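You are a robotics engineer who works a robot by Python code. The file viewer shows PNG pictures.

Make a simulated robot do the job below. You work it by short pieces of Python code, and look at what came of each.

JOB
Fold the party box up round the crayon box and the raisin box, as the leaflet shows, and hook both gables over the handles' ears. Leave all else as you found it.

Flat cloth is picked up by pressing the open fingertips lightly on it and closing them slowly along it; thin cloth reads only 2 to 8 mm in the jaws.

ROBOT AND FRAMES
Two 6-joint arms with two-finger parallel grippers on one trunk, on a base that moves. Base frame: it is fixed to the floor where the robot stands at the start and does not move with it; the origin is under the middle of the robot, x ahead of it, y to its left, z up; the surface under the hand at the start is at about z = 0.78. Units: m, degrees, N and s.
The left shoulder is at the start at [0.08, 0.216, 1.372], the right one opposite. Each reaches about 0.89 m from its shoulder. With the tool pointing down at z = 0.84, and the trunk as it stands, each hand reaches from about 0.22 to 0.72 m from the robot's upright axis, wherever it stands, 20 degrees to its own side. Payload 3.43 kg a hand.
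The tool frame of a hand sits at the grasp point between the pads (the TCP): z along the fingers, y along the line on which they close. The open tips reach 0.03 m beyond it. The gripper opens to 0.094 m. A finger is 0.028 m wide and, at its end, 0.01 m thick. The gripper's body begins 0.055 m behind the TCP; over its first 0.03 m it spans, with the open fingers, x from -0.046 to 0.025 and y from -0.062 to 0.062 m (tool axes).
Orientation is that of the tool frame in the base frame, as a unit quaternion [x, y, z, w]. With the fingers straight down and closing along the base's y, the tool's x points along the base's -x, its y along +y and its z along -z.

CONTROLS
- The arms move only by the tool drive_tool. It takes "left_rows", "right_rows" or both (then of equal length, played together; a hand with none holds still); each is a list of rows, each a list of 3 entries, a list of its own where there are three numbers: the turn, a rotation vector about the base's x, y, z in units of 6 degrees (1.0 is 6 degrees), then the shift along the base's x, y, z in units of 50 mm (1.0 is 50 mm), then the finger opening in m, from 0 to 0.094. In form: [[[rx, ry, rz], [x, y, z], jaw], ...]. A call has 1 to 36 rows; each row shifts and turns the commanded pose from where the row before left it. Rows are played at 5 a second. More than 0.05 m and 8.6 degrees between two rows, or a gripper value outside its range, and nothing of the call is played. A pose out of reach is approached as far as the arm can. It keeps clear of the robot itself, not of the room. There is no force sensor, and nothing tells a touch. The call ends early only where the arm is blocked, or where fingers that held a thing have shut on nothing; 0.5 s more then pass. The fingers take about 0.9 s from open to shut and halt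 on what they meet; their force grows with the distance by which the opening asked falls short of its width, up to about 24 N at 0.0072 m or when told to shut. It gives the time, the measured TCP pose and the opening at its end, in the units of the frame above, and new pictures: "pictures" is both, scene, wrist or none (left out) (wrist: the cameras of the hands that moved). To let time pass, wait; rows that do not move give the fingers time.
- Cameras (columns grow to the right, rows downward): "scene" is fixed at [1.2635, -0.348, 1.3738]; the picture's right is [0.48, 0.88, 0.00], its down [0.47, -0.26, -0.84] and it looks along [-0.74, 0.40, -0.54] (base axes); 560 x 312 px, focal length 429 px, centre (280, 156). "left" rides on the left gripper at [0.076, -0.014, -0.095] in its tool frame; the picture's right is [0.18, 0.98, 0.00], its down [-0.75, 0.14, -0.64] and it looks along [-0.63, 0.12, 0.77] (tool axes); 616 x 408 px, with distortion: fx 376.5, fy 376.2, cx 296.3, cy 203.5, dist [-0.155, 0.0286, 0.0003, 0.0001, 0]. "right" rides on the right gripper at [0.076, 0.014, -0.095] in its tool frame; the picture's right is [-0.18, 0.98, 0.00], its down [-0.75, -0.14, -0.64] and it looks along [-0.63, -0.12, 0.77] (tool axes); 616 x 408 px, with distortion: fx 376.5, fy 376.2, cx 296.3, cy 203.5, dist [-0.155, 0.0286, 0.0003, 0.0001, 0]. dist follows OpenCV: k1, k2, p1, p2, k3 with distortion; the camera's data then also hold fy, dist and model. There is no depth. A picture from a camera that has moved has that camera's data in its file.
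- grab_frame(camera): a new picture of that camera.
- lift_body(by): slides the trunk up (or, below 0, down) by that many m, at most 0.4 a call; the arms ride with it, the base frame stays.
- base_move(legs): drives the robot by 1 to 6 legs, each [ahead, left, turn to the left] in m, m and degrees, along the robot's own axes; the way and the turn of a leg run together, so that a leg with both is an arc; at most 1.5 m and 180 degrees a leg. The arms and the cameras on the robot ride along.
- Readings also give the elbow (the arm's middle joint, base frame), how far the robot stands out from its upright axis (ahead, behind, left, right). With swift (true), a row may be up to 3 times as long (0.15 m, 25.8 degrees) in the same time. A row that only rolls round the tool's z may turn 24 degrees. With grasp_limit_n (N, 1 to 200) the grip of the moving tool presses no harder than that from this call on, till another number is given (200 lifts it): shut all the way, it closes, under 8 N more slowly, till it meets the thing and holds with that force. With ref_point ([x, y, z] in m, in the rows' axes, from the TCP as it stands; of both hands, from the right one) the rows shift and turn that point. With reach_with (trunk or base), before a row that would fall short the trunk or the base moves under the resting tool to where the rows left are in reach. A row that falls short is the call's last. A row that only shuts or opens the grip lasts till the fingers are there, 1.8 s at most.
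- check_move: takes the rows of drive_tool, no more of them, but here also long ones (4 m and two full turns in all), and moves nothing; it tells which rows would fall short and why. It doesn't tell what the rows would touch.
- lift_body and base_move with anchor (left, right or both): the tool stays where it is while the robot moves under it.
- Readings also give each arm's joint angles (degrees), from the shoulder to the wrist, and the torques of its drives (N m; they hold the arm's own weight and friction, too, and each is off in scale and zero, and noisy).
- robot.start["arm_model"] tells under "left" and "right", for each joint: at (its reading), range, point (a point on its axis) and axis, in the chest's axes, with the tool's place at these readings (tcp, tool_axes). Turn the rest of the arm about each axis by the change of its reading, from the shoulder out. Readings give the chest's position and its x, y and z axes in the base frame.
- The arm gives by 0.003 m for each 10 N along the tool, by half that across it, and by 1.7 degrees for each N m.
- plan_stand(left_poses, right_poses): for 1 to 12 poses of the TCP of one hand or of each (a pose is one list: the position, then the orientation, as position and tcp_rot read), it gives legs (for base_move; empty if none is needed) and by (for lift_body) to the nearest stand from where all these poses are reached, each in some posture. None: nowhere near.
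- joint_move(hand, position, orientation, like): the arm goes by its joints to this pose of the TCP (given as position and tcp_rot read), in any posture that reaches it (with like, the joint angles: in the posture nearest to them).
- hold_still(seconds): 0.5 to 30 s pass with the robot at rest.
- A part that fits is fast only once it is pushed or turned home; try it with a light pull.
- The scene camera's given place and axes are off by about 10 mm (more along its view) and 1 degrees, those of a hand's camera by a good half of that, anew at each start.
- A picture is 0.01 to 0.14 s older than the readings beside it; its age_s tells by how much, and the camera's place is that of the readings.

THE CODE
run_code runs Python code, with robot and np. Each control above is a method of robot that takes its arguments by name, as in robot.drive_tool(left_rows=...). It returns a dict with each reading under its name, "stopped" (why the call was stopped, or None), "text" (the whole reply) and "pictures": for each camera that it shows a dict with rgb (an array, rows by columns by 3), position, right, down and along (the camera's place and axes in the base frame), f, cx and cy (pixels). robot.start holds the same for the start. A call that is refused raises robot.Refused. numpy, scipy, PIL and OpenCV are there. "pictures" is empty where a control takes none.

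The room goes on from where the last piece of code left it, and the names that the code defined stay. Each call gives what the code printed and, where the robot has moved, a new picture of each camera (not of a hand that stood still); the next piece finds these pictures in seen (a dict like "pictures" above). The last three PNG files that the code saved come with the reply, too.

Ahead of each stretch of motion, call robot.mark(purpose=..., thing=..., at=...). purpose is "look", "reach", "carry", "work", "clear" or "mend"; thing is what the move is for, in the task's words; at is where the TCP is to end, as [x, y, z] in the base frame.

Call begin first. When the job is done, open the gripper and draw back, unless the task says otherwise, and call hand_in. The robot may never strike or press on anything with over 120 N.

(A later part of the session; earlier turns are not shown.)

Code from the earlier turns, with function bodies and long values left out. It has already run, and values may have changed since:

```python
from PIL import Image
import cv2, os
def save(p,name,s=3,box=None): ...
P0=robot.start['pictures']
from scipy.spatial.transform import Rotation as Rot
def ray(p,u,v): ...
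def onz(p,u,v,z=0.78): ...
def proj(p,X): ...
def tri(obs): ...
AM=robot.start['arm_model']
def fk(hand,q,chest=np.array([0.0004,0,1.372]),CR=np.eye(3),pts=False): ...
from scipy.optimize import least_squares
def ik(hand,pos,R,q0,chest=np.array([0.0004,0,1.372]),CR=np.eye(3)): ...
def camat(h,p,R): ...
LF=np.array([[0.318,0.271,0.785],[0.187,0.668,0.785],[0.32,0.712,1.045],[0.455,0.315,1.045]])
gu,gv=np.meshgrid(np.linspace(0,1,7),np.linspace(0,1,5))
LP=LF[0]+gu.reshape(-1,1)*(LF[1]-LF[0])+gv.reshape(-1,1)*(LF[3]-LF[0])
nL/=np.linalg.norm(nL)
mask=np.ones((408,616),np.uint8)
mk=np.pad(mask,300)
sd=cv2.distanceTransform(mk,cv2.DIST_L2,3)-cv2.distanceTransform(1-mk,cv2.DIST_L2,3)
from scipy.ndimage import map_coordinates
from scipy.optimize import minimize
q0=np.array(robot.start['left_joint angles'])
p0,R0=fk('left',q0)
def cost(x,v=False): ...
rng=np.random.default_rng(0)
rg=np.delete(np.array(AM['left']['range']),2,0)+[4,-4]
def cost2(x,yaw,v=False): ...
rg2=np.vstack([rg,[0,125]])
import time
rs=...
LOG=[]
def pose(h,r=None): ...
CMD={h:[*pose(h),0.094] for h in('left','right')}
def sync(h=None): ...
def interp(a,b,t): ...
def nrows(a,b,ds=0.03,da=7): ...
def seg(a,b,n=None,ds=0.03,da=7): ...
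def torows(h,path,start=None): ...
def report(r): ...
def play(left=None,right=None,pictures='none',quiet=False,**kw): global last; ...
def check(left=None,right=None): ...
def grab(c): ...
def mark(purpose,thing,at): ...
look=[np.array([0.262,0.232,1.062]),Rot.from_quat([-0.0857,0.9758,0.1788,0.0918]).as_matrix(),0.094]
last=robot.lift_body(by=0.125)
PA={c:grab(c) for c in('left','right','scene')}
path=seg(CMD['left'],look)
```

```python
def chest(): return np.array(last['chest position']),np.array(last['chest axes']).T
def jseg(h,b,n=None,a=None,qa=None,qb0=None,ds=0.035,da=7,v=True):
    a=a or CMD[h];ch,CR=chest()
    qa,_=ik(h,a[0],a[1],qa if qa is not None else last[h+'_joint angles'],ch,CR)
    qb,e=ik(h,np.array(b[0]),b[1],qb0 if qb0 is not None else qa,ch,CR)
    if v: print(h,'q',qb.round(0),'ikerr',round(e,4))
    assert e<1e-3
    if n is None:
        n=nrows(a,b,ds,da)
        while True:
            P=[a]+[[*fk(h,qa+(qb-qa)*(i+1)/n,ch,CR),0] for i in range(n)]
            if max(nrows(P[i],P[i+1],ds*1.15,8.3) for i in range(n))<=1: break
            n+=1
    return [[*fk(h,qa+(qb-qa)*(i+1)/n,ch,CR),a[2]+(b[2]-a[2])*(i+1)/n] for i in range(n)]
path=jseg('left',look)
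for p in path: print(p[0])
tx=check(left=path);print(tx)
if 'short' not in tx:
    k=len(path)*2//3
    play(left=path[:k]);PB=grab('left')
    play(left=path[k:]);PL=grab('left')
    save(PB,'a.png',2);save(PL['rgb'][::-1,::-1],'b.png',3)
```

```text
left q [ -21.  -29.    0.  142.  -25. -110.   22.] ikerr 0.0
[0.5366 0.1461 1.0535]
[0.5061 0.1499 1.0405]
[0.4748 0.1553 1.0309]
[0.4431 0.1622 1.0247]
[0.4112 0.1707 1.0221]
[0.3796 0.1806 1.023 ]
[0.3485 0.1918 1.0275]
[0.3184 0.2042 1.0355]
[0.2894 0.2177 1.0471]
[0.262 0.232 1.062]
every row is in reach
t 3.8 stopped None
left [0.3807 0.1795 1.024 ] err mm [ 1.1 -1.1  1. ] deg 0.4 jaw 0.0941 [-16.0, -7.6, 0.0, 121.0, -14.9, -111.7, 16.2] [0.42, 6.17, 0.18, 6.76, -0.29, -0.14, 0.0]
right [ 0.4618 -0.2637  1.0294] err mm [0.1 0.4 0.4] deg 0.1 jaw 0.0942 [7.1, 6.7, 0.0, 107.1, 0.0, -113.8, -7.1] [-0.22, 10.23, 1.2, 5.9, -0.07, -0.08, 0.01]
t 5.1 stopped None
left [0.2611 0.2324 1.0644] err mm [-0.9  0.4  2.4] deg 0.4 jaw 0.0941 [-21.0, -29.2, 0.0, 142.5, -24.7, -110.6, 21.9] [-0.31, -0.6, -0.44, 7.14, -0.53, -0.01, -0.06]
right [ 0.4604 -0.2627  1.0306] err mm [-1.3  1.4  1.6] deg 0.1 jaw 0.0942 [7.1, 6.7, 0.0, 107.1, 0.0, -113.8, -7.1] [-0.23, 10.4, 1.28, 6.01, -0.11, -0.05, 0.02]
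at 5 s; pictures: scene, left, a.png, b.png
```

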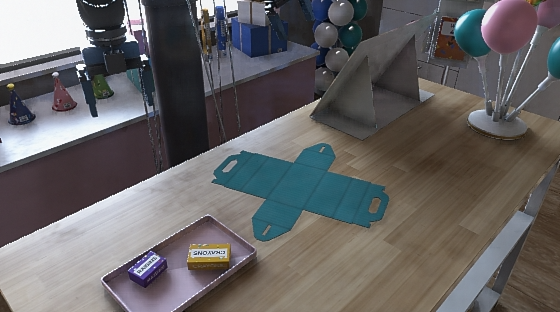

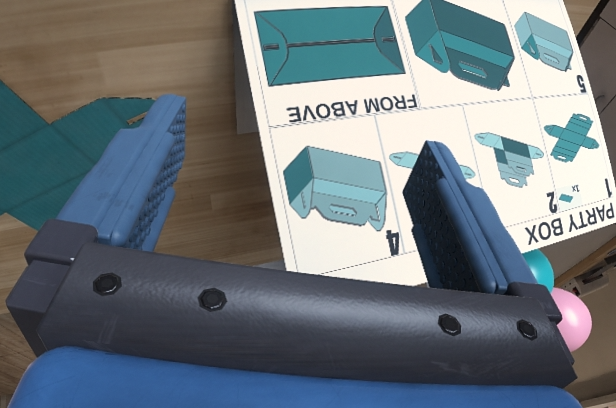

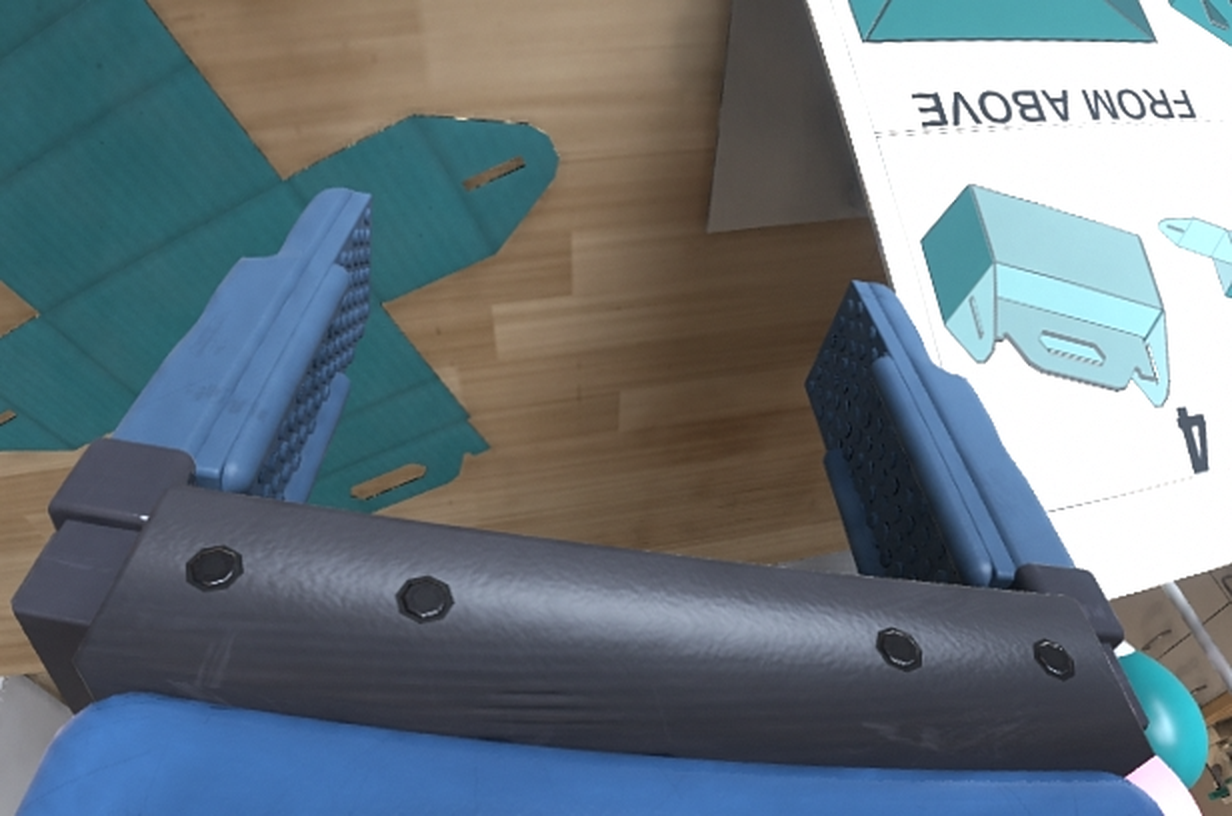

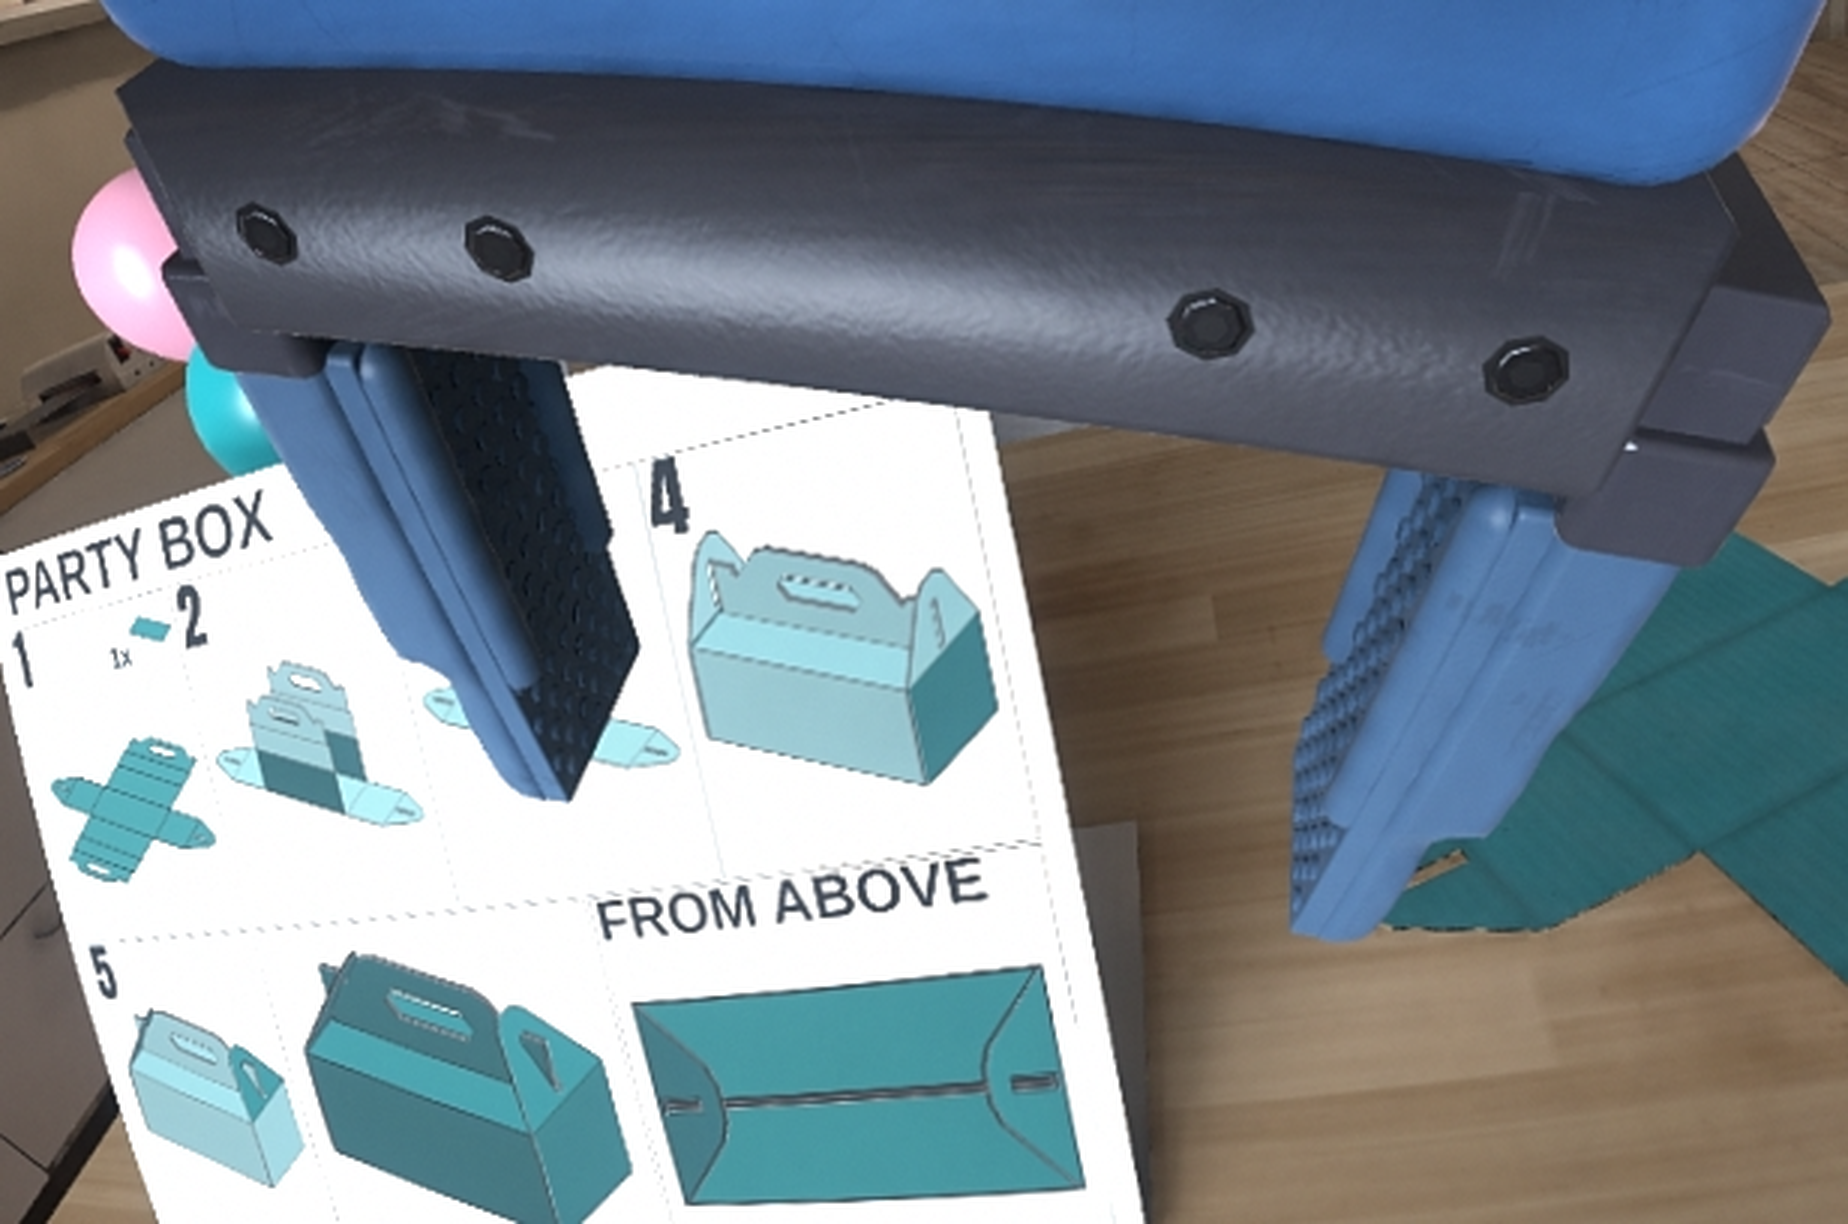

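```python
def avg(c,n=6):
    ps=[grab(c) for i in range(n)];p=dict(ps[0]);p['rgb']=np.mean([x['rgb'] for x in ps],0).round().astype(np.uint8);return p
def rect(p,o,a,b,ra,rb,res=0.0004,grid=0.01):
    A,B=np.meshgrid(np.arange(ra[0],ra[1],res),np.arange(rb[1],rb[0],-res))
    X=np.array(o)+A.reshape(-1,1)*a+B.reshape(-1,1)*b
    uv=proj(p,X).astype(np.float32)
    d=X-p['position'];bad=(d@p['along'])/np.linalg.norm(d,axis=1)<0.55;uv[bad]=-10
    im=cv2.remap(np.ascontiguousarray(p['rgb']),uv[:,0].reshape(A.shape),uv[:,1].reshape(A.shape),cv2.INTER_CUBIC)
    if grid:
        for x in np.arange(np.ceil(ra[0]/grid),ra[1]/grid):
            c=int(round((x*grid-ra[0])/res));cv2.line(im,(c,0),(c,8),(255,255,0),1)
            if int(x)%2==0: cv2.putText(im,str(int(round(x*grid*1000))),(c-12,20),0,.38,(255,255,0),1)
        for y in np.arange(np.ceil(rb[0]/grid),rb[1]/grid):
            c=int(round((rb[1]-y*grid)/res));cv2.line(im,(0,c),(8,c),(255,255,0),1)
            if int(y)%2==0: cv2.putText(im,str(int(round(y*grid*1000))),(10,c+4),0,.38,(255,255,0),1)
    return im
th=np.radians(37.3);U=np.array([np.cos(th),np.sin(th),0]);V=np.array([-np.sin(th),np.cos(th),0]);Z=np.array([0,0,1.]);C=np.array([0.580,0.075,0.78])
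for n,p in(('a',P0['left']),('b',PB),('c',PA['scene'])):
    Image.fromarray(rect(p,C,U,V,(-.22,.22),(-.22,.22))).save(n+'.png')
```

```text
at 5 s; pictures: a.png, b.png, c.png
```

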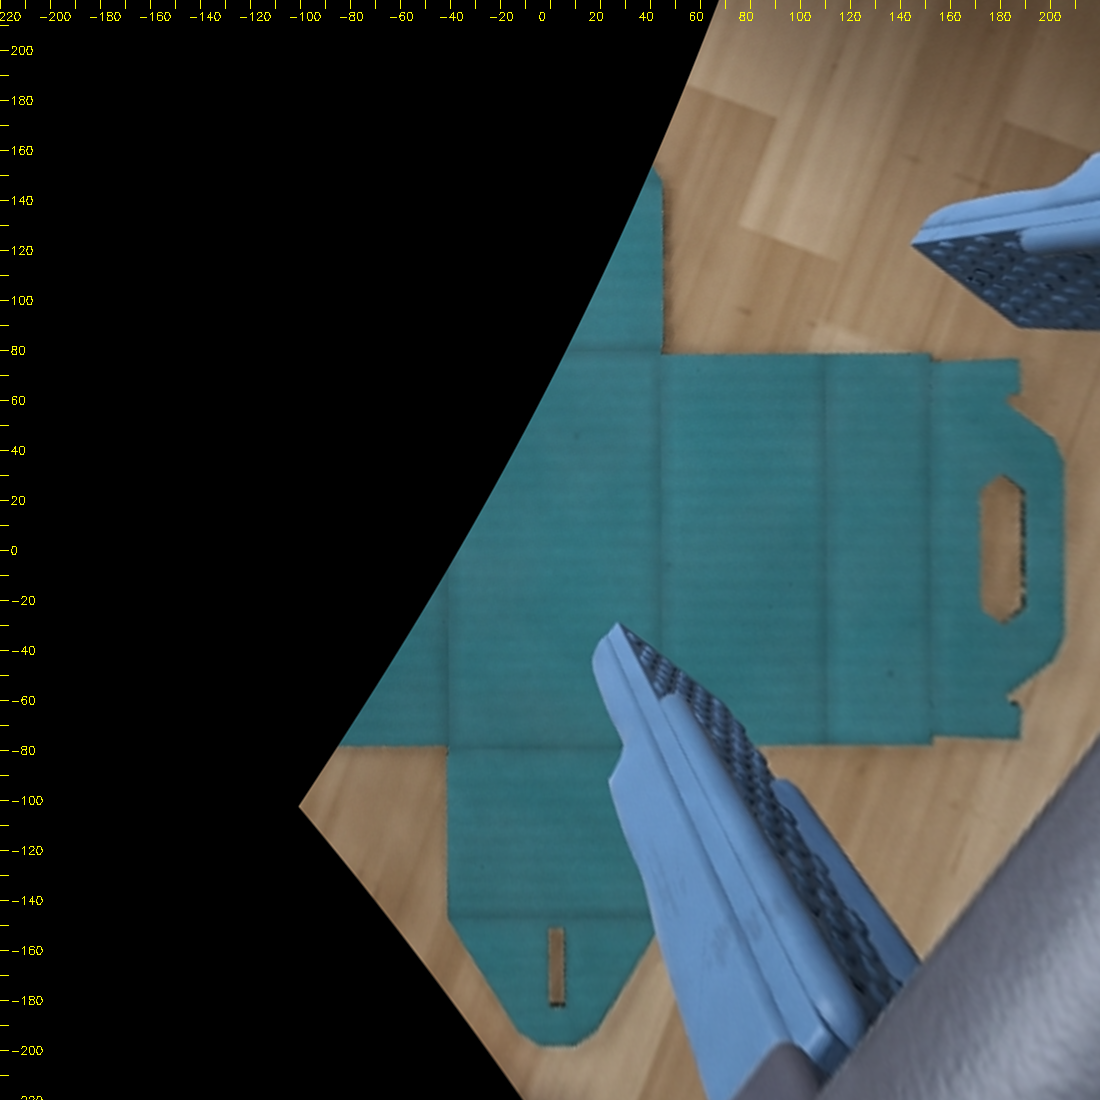

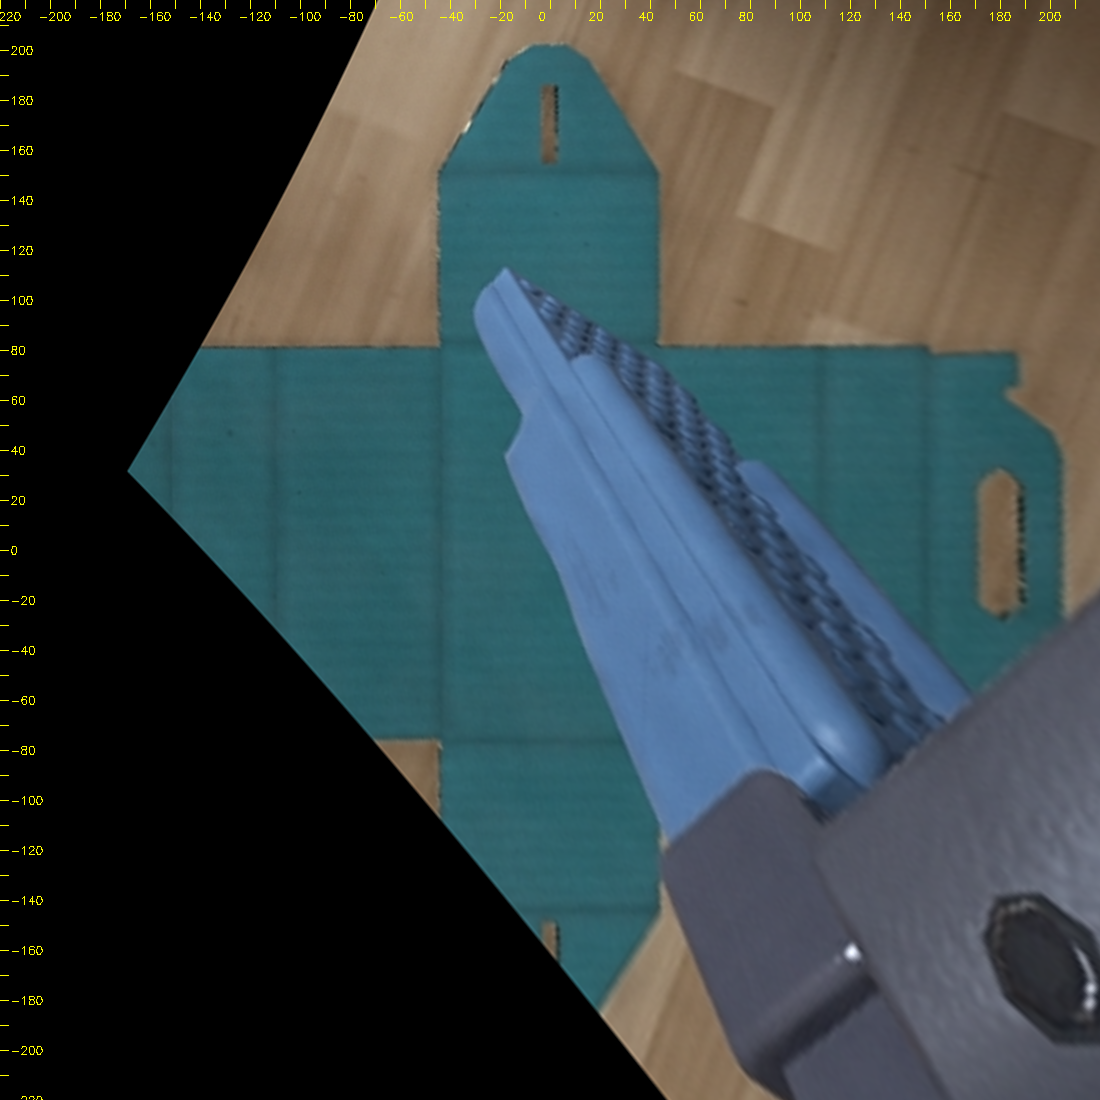

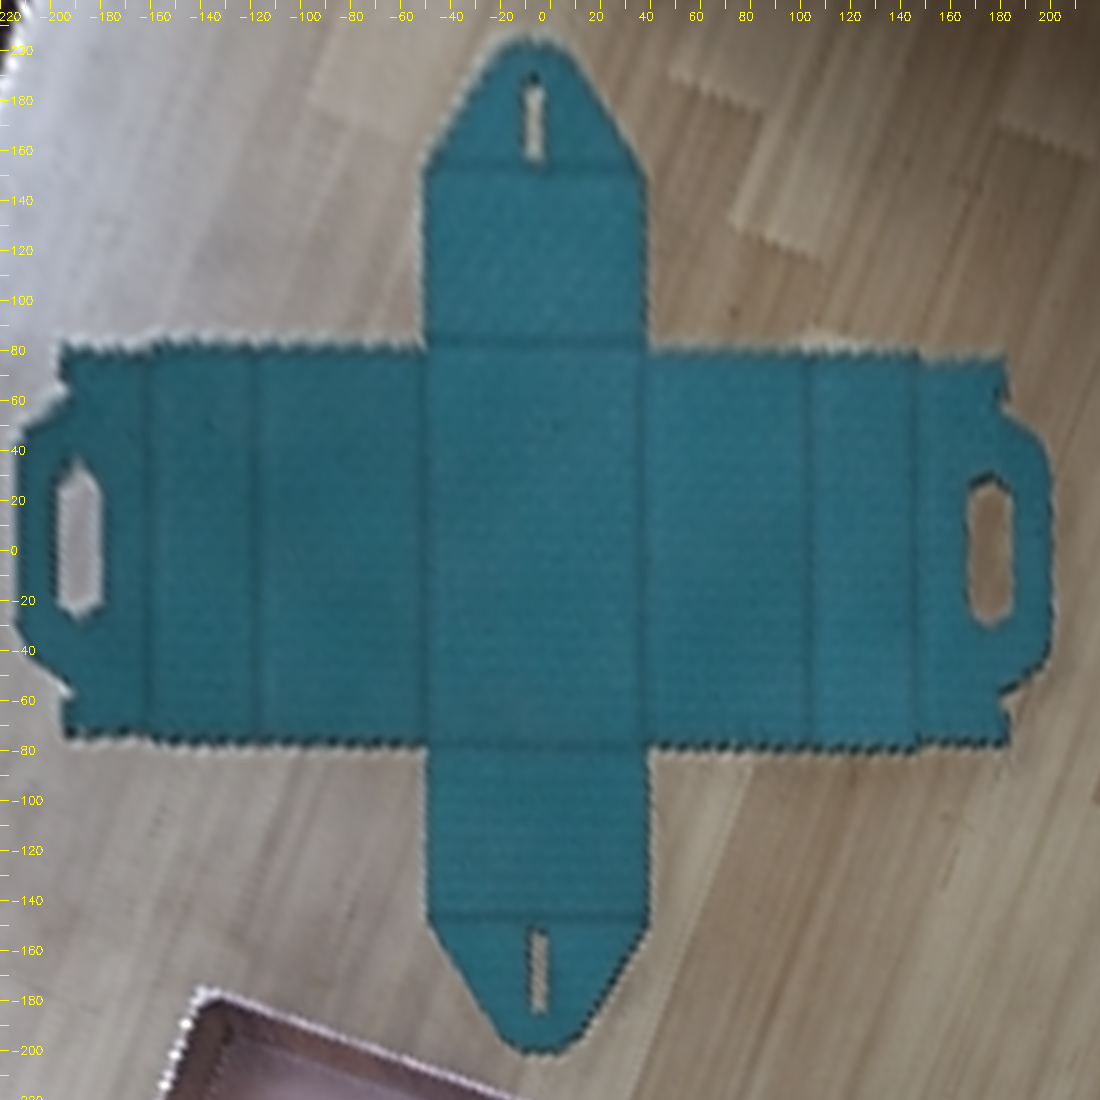

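```python
SA=avg('scene');RA=avg('right')
def zoom(p,name,box,s,pts=None,lines=None,gain=1):
    x0,y0,x1,y1=box
    im=cv2.resize(np.ascontiguousarray(p['rgb'][y0:y1,x0:x1]),None,fx=s,fy=s,interpolation=cv2.INTER_CUBIC)
    if gain!=1: im=(255*(im/255.)**(1/gain)).astype(np.uint8)
    f=lambda u,v:(int(round((u-x0+.5)*s-.5)),int(round((v-y0+.5)*s-.5)))
    st=10 if s>=5 else 20
    for u in range(-(-x0//st)*st,x1,st): c=f(u,0)[0];cv2.line(im,(c,0),(c,8),(255,255,0),1);cv2.putText(im,str(u),(c-12,20),0,.4,(255,255,0),1)
    for v in range(-(-y0//st)*st,y1,st): c=f(0,v)[1];cv2.line(im,(0,c),(8,c),(255,255,0),1);cv2.putText(im,str(v),(10,c+4),0,.4,(255,255,0),1)
    if pts is not None:
        for u,v in pts: cv2.circle(im,f(u,v),3,(255,0,0),1)
    for L in (lines or []):
        cv2.polylines(im,[np.array([f(*np.clip(q,-3000,3000)) for q in L])],False,(255,40,40),1,cv2.LINE_AA)
    Image.fromarray(im).save(name)
zoom(SA,'a.png',(110,225,250,300),10);zoom(RA,'b.png',(265,185,445,260),8);zoom(P0['left'],'c.png',(215,170,400,260),8)
```

```text
at 5 s; pictures: a.png, b.png, c.png
```

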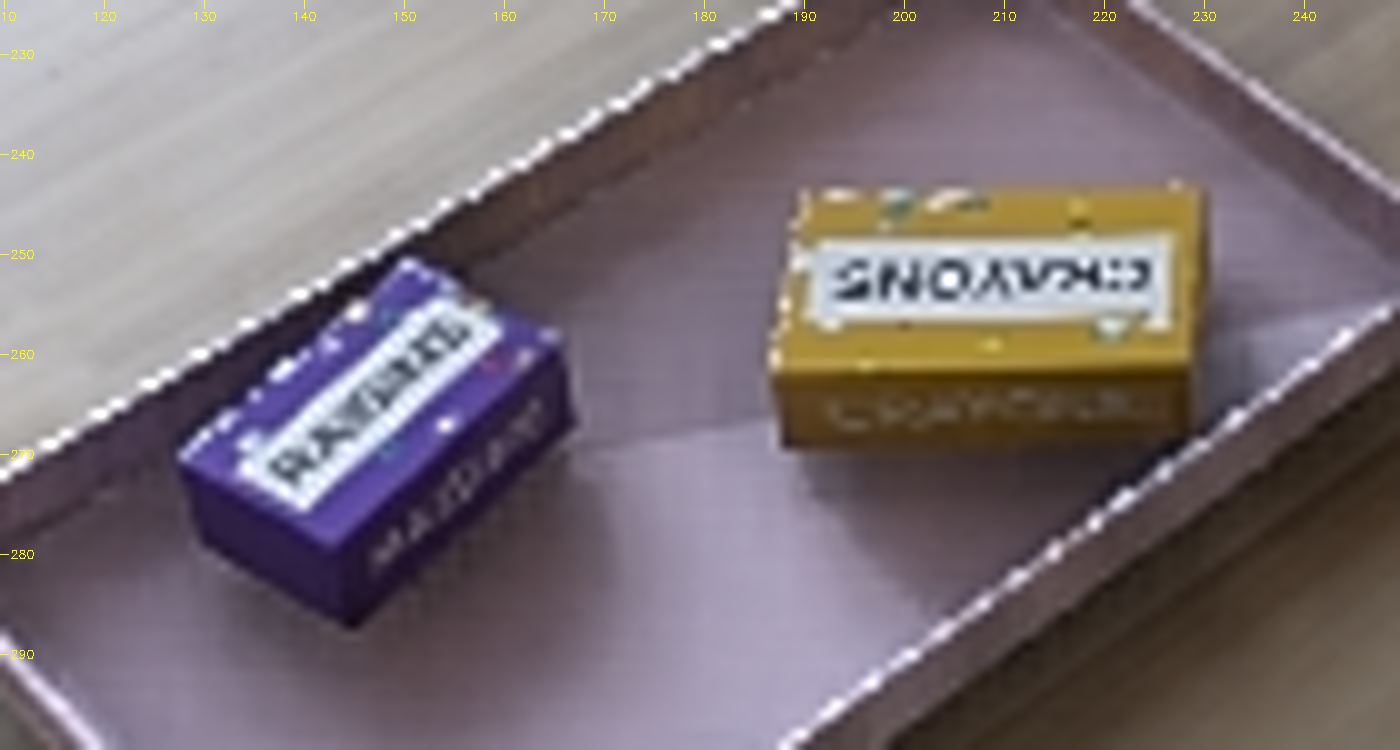

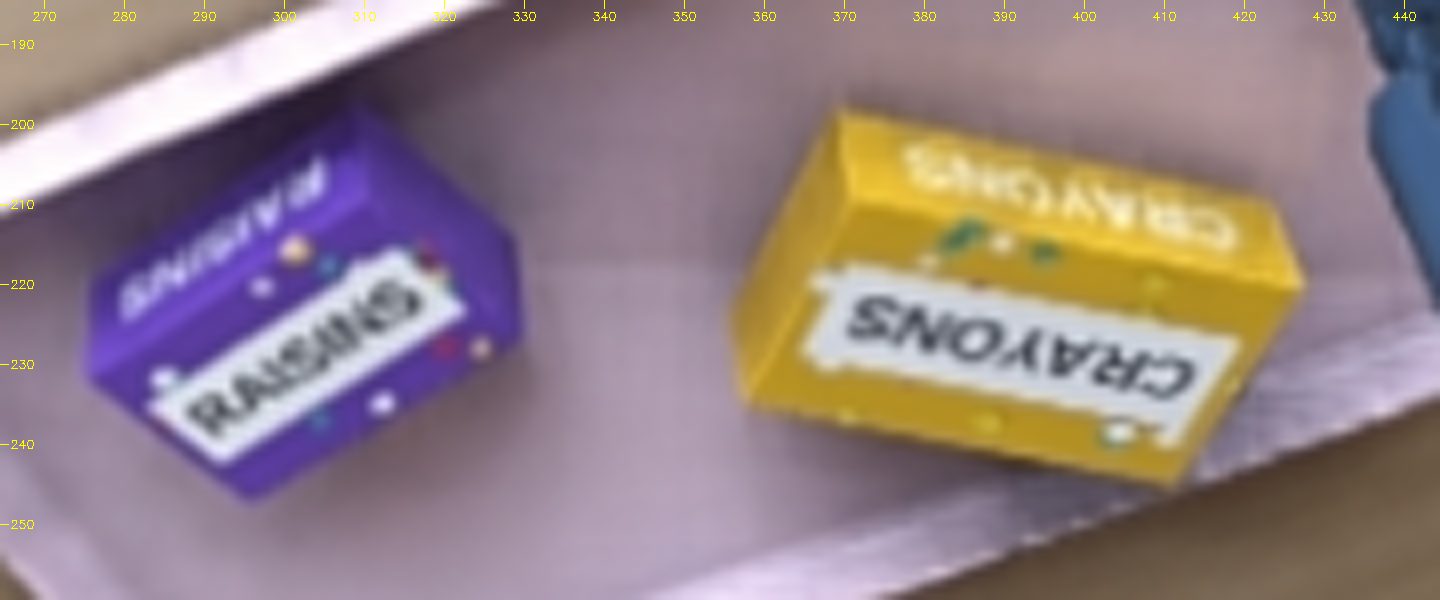

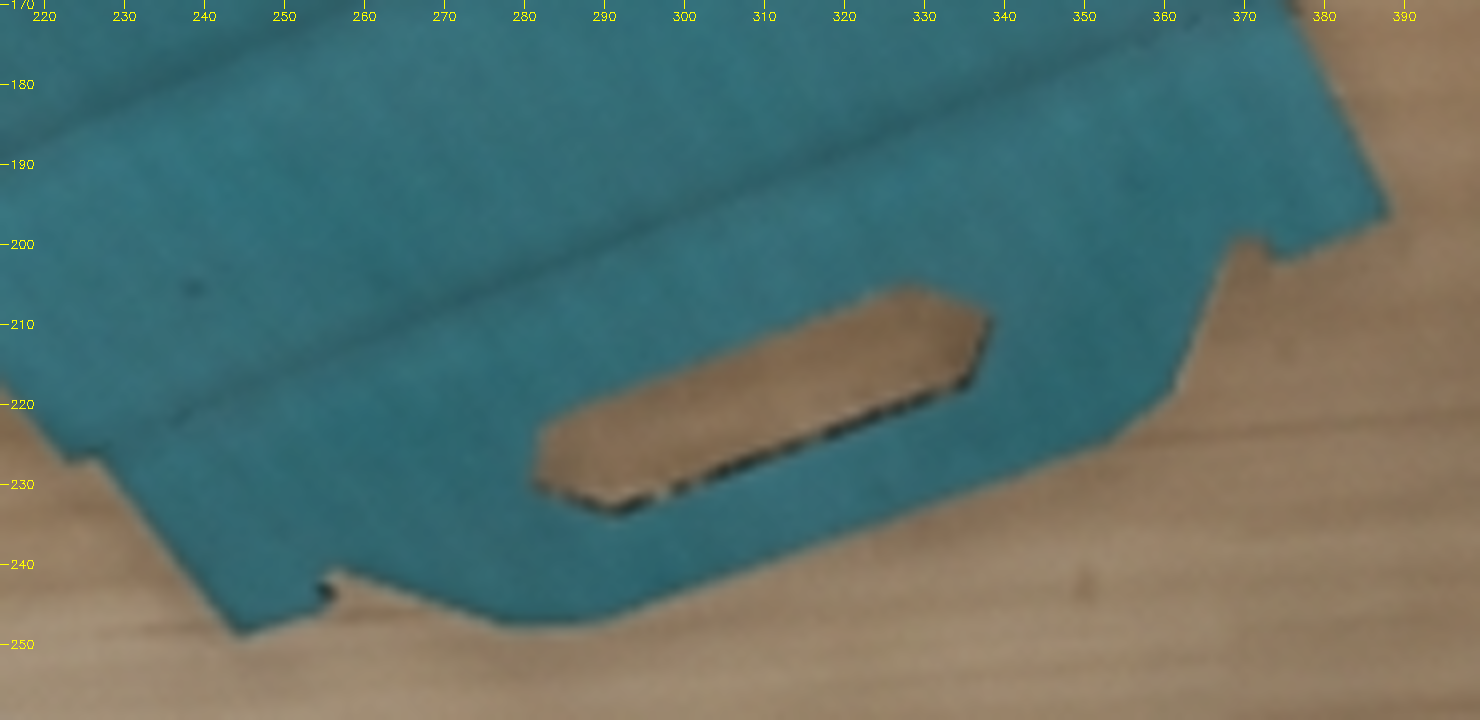

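```python
for h in('left','right'):
    c=camat(h,np.zeros(3),np.eye(3));T=[[x,y,0.03] for y in(-.047,.047) for x in(.014,-.014)]
    uv=proj(c,T);print(h,uv)
    zoom(PA[h],h+'.png',(110,80,490,230),4,pts=uv)
```

```text
left [[174.0178 100.1307]
 [174.5635 163.7639]
 [422.0147 141.8839]
 [397.3179 197.1721]]
right [[166.7477 138.6944]
 [192.098  194.7883]
 [417.4462  95.8099]
 [417.1749 160.6539]]
at 5 s; pictures: left.png, right.png
```

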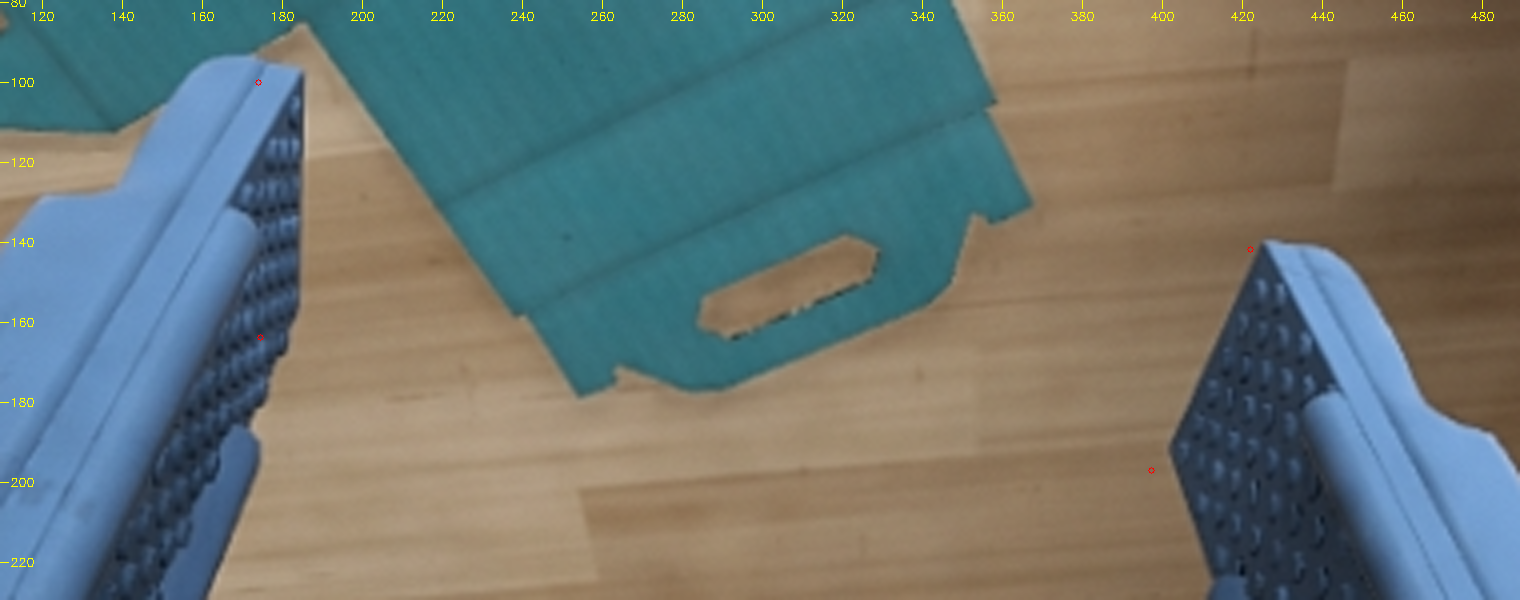

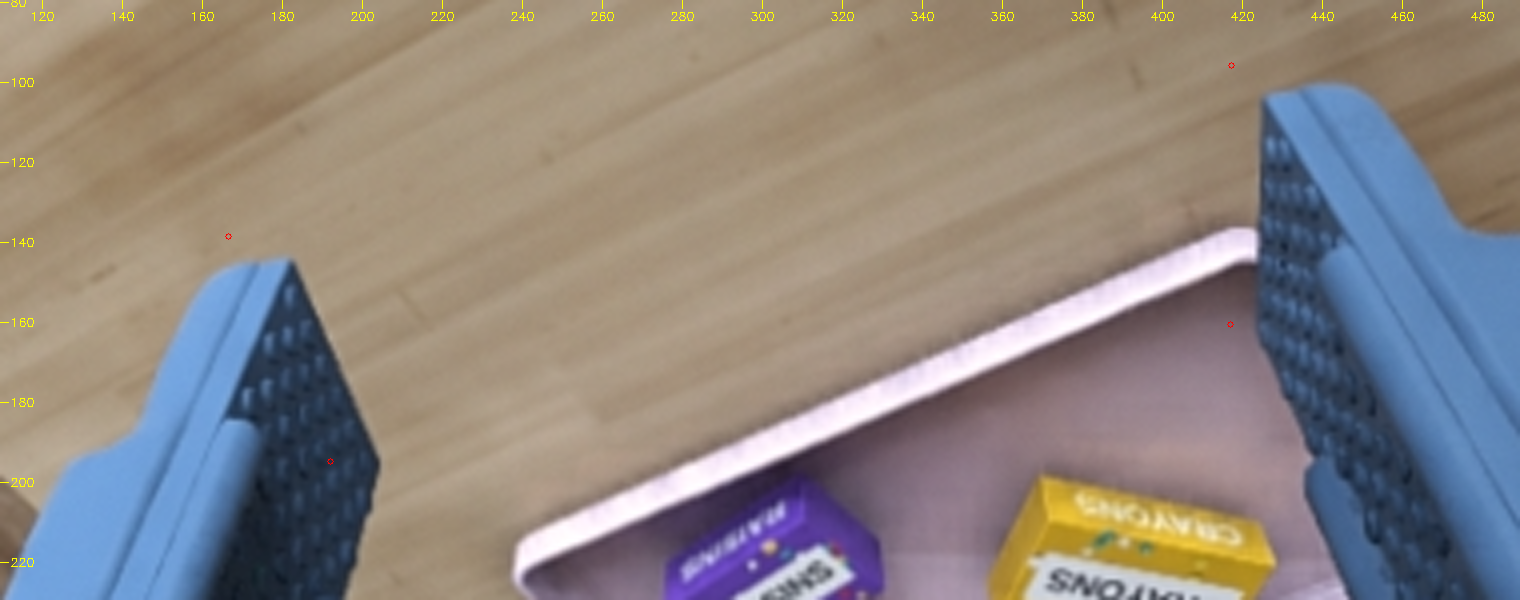

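```python
maskR=np.ones((408,616),np.uint8)
cv2.fillPoly(maskR,[np.array([[45,408],[55,325],[80,293],[126,193],[162,146],[184,143],[205,195],[185,303],[460,270],[423,162],[424,102],[448,100],[495,138],[548,236],[575,236],[616,310],[616,408]])],0)
GM={'left':cv2.erode(mask,np.ones((15,15))),'right':cv2.erode(maskR,np.ones((15,15)))}
def tealedges(p,m=None,step=3):
    a=p['rgb'].astype(float);t=(a[...,1]-a[...,0]);ok=(a[...,2]<a[...,1]*1.3)
    b=((t>15)&ok).astype(np.uint8)
    n,lab,st,_=cv2.connectedComponentsWithStats(b)
    b=np.isin(lab,[i for i in range(1,n) if st[i,4]>400]).astype(np.uint8)
    cs,_=cv2.findContours(b,cv2.RETR_LIST,cv2.CHAIN_APPROX_NONE)
    P=np.vstack([c[::step,0] for c in cs if len(c)>15]).astype(float)
    H,W=b.shape;k=(P[:,0]>5)&(P[:,1]>5)&(P[:,0]<W-6)&(P[:,1]<H-6)
    if m is not None: k&=m[P[:,1].astype(int),P[:,0].astype(int)]>0
    P=P[k];g=cv2.GaussianBlur(b.astype(float),(0,0),1.5);gy,gx=np.gradient(g);out=[]
    s=np.arange(-3.5,3.6,.25);red=a[...,0]
    for u,v in P:
        nn=-np.array([gx[int(v),int(u)],gy[int(v),int(u)]]);nn/=np.linalg.norm(nn)+1e-9
        pr=map_coordinates(t,[v+s*nn[1],u+s*nn[0]],order=1);mid=(pr[:3].mean()+pr[-3:].mean())/2
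        i=np.argmax(pr<mid)
        if i>0 and pr[0]-pr[-1]>30: ss=s[i-1]+.25*(pr[i-1]-mid)/(pr[i-1]-pr[i]);out.append([u+ss*nn[0],v+ss*nn[1]])
    return np.array(out)
def undist(p,uv):
    uv=np.array(uv,float).reshape(-1,2)
    if 'dist' in p:
        K=np.array([[p['f'],0,p['cx']],[0,p['fy'],p['cy']],[0,0,1]]);xy=cv2.undistortPointsIter(uv[:,None],K,np.array(p['dist']),None,None,(3,100,1e-10))[:,0]
    else: xy=(uv-[p['cx'],p['cy']])/p['f']
    return np.c_[xy,np.ones(len(xy))]
def corr(p,d):
    R=np.stack([p['right'],p['down'],p['along']],1);q=dict(p);q['position']=p['position']+R@d[:3]/1000
    R2=R@Rot.from_rotvec(np.radians(d[3:])).as_matrix();q['right'],q['down'],q['along']=R2.T;return q
D0=np.array([43.5,78.7,151.8,75.7,186.5,61,57.5,181.5,200.5,44,204.3,35,147.5,195,15,200,6,170.5,189,30,23,3.5,152,184.])
def outline(D):
    w,l,r,e,et,ev,nv,nu,su,sv,tu,tv,g,g1,g1u,g2,g2u,h0,h1,hv,hv2,sw,s0,s1=D
    Ls=[[(0,g2),(g2u,g2),(g1u,g1),(w,g),(w,l),(r,l),(r,e),(et,e+.5),(et,ev),(nu+1.5,ev),(nu,nv),(su,sv),(tu,tv),(tu,0)],[(h0,0),(h0,hv2),((h0+h1)/2,hv),(h1,hv2),(h1,0)],[(0,s0),(sw,s0),(sw,s1),(0,s1)]]
    return np.array([(L[i],L[i+1]) for L in Ls for i in range(len(L)-1)])
def sdist(P,Sg):
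    a=Sg[:,0];d=Sg[:,1]-a;t=np.clip(((P[:,None]-a)*d).sum(2)/(d*d).sum(1),0,1);e=P[:,None]-a-t[...,None]*d;n=np.linalg.norm(e,axis=2);i=n.argmin(1);k=np.arange(len(P))
    return n[k,i]*np.sign(d[i,0]*e[k,i,1]-d[i,1]*e[k,i,0])
mS=np.zeros((312,560),np.uint8);mS[135:250,205:400]=1
VIEWS=[]
def addview(c,p,m=None):
    e=tealedges(p,m if m is not None else (mS if c=='scene' else GM[c]),4);VIEWS.append((c,p,undist(p,e)));print(c,len(e))
mL=GM['left'].copy();mL[:,390:]=0;mL2=GM['left'].copy();mL2[:,220:]=0
addview('scene',SA);addview('left',P0['left']);addview('left',PA['left']);addview('left',PB,mL);addview('left',PL,mL2);addview('right',P0['right']);addview('right',RA)
TIP={'left':np.array([(185,96.5),(184.5,156),(425.5,139.5),(401.8,191.5)]),'right':np.array([(182.5,144),(204.5,195.5),(425,103),(423.7,162)])}
def calib():
    def f(x):
        cc={'scene':x[0:6],'left':x[6:12],'right':x[12:18]};cx,cy,zt,a=x[18:22];tp=x[22:25];D=x[25:49];pv=x[49:].reshape(-1,6)
        Sg=outline(D);r=[];a=np.radians(a)
        for (c,p,xy),d in zip(VIEWS,pv):
            q=corr(p,cc[c]+d);dr=xy@np.stack([q['right'],q['down'],q['along']]);s=(zt/1000-q['position'][2])/dr[:,2];X=(q['position']+dr*s[:,None])[:,:2]*1000-[cx,cy]
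            P=np.abs(X@np.array([[np.cos(a),-np.sin(a)],[np.sin(a),np.cos(a)]]));e=sdist(P,Sg)/(s*1000/p['f'])/0.8;r.append(np.sign(e)*np.sqrt(np.log1p(e*e)))
            r.append(d/[.7,.7,.7,.1,.1,.1])
        for h in TIP:
            q=corr(camat(h,np.zeros(3),np.eye(3)),cc[h]);r.append((proj(q,np.array([[sx*tp[0],sy*tp[1],tp[2]] for sy in(-1,1) for sx in(1,-1)])/1000)-TIP[h]).ravel()/0.7)
        r+=[cc['scene']/[10,10,20,1,1,1],cc['left']/[4,4,5,.6,.6,.6],cc['right']/[4,4,5,.6,.6,.6],(tp-[13,47,30])/[1,.7,.7],(D-D0)/3]
        return np.concatenate(r)
    x0=np.r_[np.zeros(18),580,75,781,37.3,13,47,30,D0,np.zeros(6*len(VIEWS))]
    r=least_squares(f,x0,max_nfev=60);x=r.x;sg=np.sqrt(np.diag(np.linalg.inv(r.jac.T@r.jac)))
    print('cost',r.cost,len(r.fun));print(x[:18].reshape(3,6).round(2));print(x[18:25],sg[18:25]);print(x[25:49].round(1));print(x[49:].reshape(-1,6).round(2))
    return x
xc=calib()
CC={'scene':xc[0:6],'left':xc[6:12],'right':xc[12:18]}
```

```text
scene 143
left 216
left 165
left 153
left 37
right 64
right 60
cost 36.1602663308028 941
[[  0.29  -0.08 -10.38  -0.27   0.11  -0.75]
 [ -2.93   3.06  -3.53   0.21   0.06  -0.41]
 [ -5.31  -1.84  -5.25  -0.45   0.28   0.32]]
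[582.5787  72.0769 779.4975  37.9105  13.3509  47.0477  30.0522] [1.0764 0.5849 1.5996 0.0941 0.1778 0.4806 0.6806]
[ 44.4  79.6 153.4  76.4 188.7  63.2  59.4 183.2 202.2  44.8 206.5  34.8 150.3 195.8  16.1 202.    7.1 172.6 190.5  30.9  23.9   3.3 154.1 186. ]
[[ 0.   -0.   -0.01 -0.    0.   -0.01]
 [ 0.37 -0.57 -0.07  0.01  0.02  0.03]
 [ 0.09  0.24 -0.31 -0.04 -0.01  0.02]
 [-0.42 -0.01  0.27  0.03 -0.01 -0.06]
 [-0.41  0.18  0.11  0.02 -0.02  0.02]
 [-0.05  0.21 -0.25 -0.06  0.01  0.05]
 [ 0.29 -0.17  0.02  0.04  0.01 -0.  ]]
at 5 s; pictures: none, as the robot has not moved
```

```python
def fix(c,p): return corr(p,CC[c])
Sx=fix('scene',SA);Rx=fix('right',RA)
it={'cr':[((189.8,243.5),(371,209.5)),((230.3,243.2),(427.3,220)),((228.6,261),(411.5,245.3)),((186.5,261.5),(357.5,234.8))],
'ra':[((127.2,270.3),(275,231.5)),((150.2,250.2),(310.5,210)),((165.8,258.2),(330,227.5)),((143.3,279),(296,247.3))]}
IT={}
for k,L in it.items():
    X=[tri([(Sx,*a),(Rx,*b)]) for a,b in L];print(k,[x[1] for x in X]);X=np.array([x[0] for x in X]);print(X)
    e=(X[1]-X[0]+X[2]-X[3])/2;w=(X[3]-X[0]+X[2]-X[1])/2;IT[k]=(X.mean(0),np.degrees(np.arctan2(e[1],e[0])));print(IT[k],np.linalg.norm(e),np.linalg.norm(w))
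print('tray',tri([(Sx,208,214.5),(Rx,420,139)]),tri([(Sx,101.5,278),(Rx,239,220)]),onz(Sx,256.5,250,.8))
def setframe(cx,cy,zt,a):
    global C,U,V,TH
    TH=a;a=np.radians(a);U=np.array([np.cos(a),np.sin(a),0]);V=np.array([-np.sin(a),np.cos(a),0]);C=np.array([cx,cy,zt])/1000
setframe(xc[18],xc[19],xc[20]-1.5,xc[21])
def W(u,v,z): return C+(U*u+V*v+Z*z)/1000
RD=np.diag([-1.,1,-1])
def rot(ax,deg): return Rot.from_rotvec(np.array(ax)*np.radians(deg)).as_matrix()
def down(yaw): return rot(Z,yaw)@RD
RU=down(TH-90)
tests=[('left','farbar',W(198,0,30),RU),('left','far fold',W(100,0,120),rot(V,-30)@RU),('left','hold',W(0,0,100),RU),('left','hold hi',W(0,0,190),RU),('left','far out',W(150,0,60),rot(V,25)@RU),
('right','nearbar',W(-198,0,30),RU),('right','near fold',W(-100,0,120),rot(V,30)@RU),('right','near out',W(-150,0,60),rot(V,-45)@RU),('right','hold',W(0,0,100),RU),('right','hold hi',W(0,0,190),RU),
('right','cr',IT['cr'][0]+Z*.07,down(IT['cr'][1]-180)),('right','ra',IT['ra'][0],down(IT['ra'][1]-180)),('right','gab0',W(0,-220,40),rot(U,45)@down(TH)),('right','gab1',W(0,-90,120),rot(U,45)@down(TH))]
for bx,by,yw,tz in((.13,-.02,0,1.43),(.15,0,10,1.45)):
    print(bx,by,yw,tz)
    for h,n,p,R in tests:
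        q,e=ik(h,p,R,robot.start[h+'_joint angles'],np.array([bx,by,tz]),rot(Z,yw));print(' ',h,n,q.round(0),round(e,3))
for u in(150,205): print('column',[ (lambda o,d:o+d*(0-o[1])/d[1])(*ray(Sx,u,120))])
```

```text
cr [[0.0006, 0.0006], [0.0009, 0.0009], [0.0003, 0.0003], [0.0004, 0.0004]]
[[ 0.6782 -0.2188  0.8026]
 [ 0.7109 -0.1509  0.8007]
 [ 0.7514 -0.1705  0.8015]
 [ 0.7178 -0.2379  0.8016]]
(array([ 0.7146, -0.1945,  0.8016]), np.float64(63.908130905347136)) 0.07532366719287546 0.04450255830143489
ra [[0.0005, 0.0005], [0.0, 0.0], [0.0008, 0.0008], [0.0007, 0.0007]]
[[ 0.6911 -0.3359  0.8029]
 [ 0.6634 -0.2883  0.8047]
 [ 0.6958 -0.2692  0.8045]
 [ 0.7235 -0.3159  0.803 ]]
(array([ 0.6934, -0.3023,  0.8038]), np.float64(120.38337196223256)) 0.05468872853442356 0.03782740037750029
tray (array([ 0.6014, -0.1576,  0.7895]), [0.0026, 0.0026]) (array([ 0.6755, -0.3784,  0.7901]), [0.0001, 0.0001]) [ 0.7487 -0.1134  0.8   ]
0.13 -0.02 0 1.43
  left farbar [ -0.  37.   0.  32.   0. -69. -52.] 0.0
  left far fold [-19.   6.   0.  92. -25. -80. -33.] 0.0
  left hold [-18.   6.   0.  93.   0. -98. -34.] 0.0
  left hold hi [ -18.    8.    0.  106.    0. -114.  -34.] 0.0
  left far out [  2.  48.   0.  12.  14. -80. -59.] 0.028
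  right nearbar [-41. -10.   0.  97.   0. -87.  93.] 0.0
  right near fold [ -40.   22.    0.   66.    1. -115.   92.] 0.125
  right near out [-42. -24.   0. 102.  -5. -33.  97.] 0.0
  right hold [-40.  21.   0.  72.   0. -93.  92.] 0.0
  right hold hi [ -40.   22.    0.   86.    0. -108.   92.] 0.0
  right cr [ -5.  26.   0.  63.   0. -89. 121.] 0.0
  right ra [  8.  25.   0.  51.   0. -77.  52.] 0.0
  right gab0 [ -2.  46.   0.  12.  34. -78. -46.] 0.263
  right gab1 [-13.  33.   0.  44.  40. -98. -26.] 0.0
0.15 0 10 1.45
  left farbar [-13.  45.   0.  12.   0. -55. -49.] 0.069
  left far fold [-32.  10.   0.  82. -26. -77. -28.] 0.0
  left hold [-31.  10.   0.  83.   0. -94. -31.] 0.0
  left hold hi [ -31.   12.    0.   98.    0. -109.  -31.] 0.0
  left far out [-11.  47.   0.  12.  15. -75. -56.] 0.124
  right nearbar [-33. -20.   0. 101.   0. -81.  95.] 0.0
  right near fold [ -31.    8.    0.   82.    2. -115.   93.] 0.147
  right near out [-37. -33.   0. 103. -14. -26. 109.] 0.0
  right hold [-31.  10.   0.  84.   0. -94.  93.] 0.0
  right hold hi [ -31.   11.    0.   99.    0. -110.   93.] 0.0
  right cr [  9.  15.   0.  75.   0. -91. 117.] 0.0
  right ra [ 24.  16.   0.  61.   0. -78.  46.] 0.0
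  right gab0 [ 12.  42.   0.  12.  33. -81. -51.] 0.156
  right gab1 [  -0.   20.    0.   62.   40. -103.  -25.] 0.0
column [array([-0.8086,  0.    ,  0.3031])]
column [array([0.1456, 0.    , 0.7579])]
at 5 s; pictures: none, as the robot has not moved
```

```python
sh=np.array([0.14,-0.02,-0.096])
Lt=[W(198,0,135)-sh,RU,0.024];Rcr=down(IT['cr'][1]-180);Rt=[IT['cr'][0]+Z*0.11-sh,Rcr,0.066]
pl=jseg('left',Lt);pr=jseg('right',Rt)
n=max(len(pl),len(pr));pl=jseg('left',Lt,n=n);pr=jseg('right',Rt,n=n)
for p in pl:p[2]=0.024
print(n,[p[0].round(2) for p in pl[::3]])
tx=check(pl,pr);print(tx)
if 'short' not in tx:
    mark('reach','crayon box',Rt[0])
    play(pl[:2],pr[:2],quiet=True);PL2=grab('left')
    play(pl[2:],pr[2:]);PC={c:grab(c) for c in('left','right')}
    save(PL2['rgb'][::-1,::-1],'a.png',3)
```

```text
left q [  -0.   27.    0.   73.   -0. -100.  -52.] ikerr 0.0
right q [  -5.   23.    0.   79.    0. -103.  121.] ikerr 0.0
left q [  -0.   27.    0.   73.   -0. -100.  -52.] ikerr 0.0
right q [  -5.   23.    0.   79.    0. -103.  121.] ikerr 0.0
17 [array([0.28, 0.22, 1.05]), array([0.34, 0.21, 1.02]), array([0.4 , 0.2 , 0.99]), array([0.46, 0.19, 0.99]), array([0.52, 0.2 , 0.99]), array([0.58, 0.21, 1.  ])]
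every row is in reach
t 10.2 stopped None
left [0.5989 0.2143 1.0111] err mm [0.1 0.6 2.1] deg 0.3 jaw 0.0243 [-0.2, 27.5, 0.0, 73.6, -0.1, -100.9, -51.6] [-0.19, 16.15, -0.38, 7.28, -0.17, 0.0, 0.05]
right [ 0.5741 -0.1731  1.0079] err mm [-0.5  1.4  0.3] deg 0.6 jaw 0.0652 [-5.0, 23.5, 0.0, 79.5, -0.4, -103.0, 121.3] [-0.15, 15.6, 1.24, 6.17, -0.06, -0.05, -0.06]
at 10 s; pictures: scene, right, left, a.png
```

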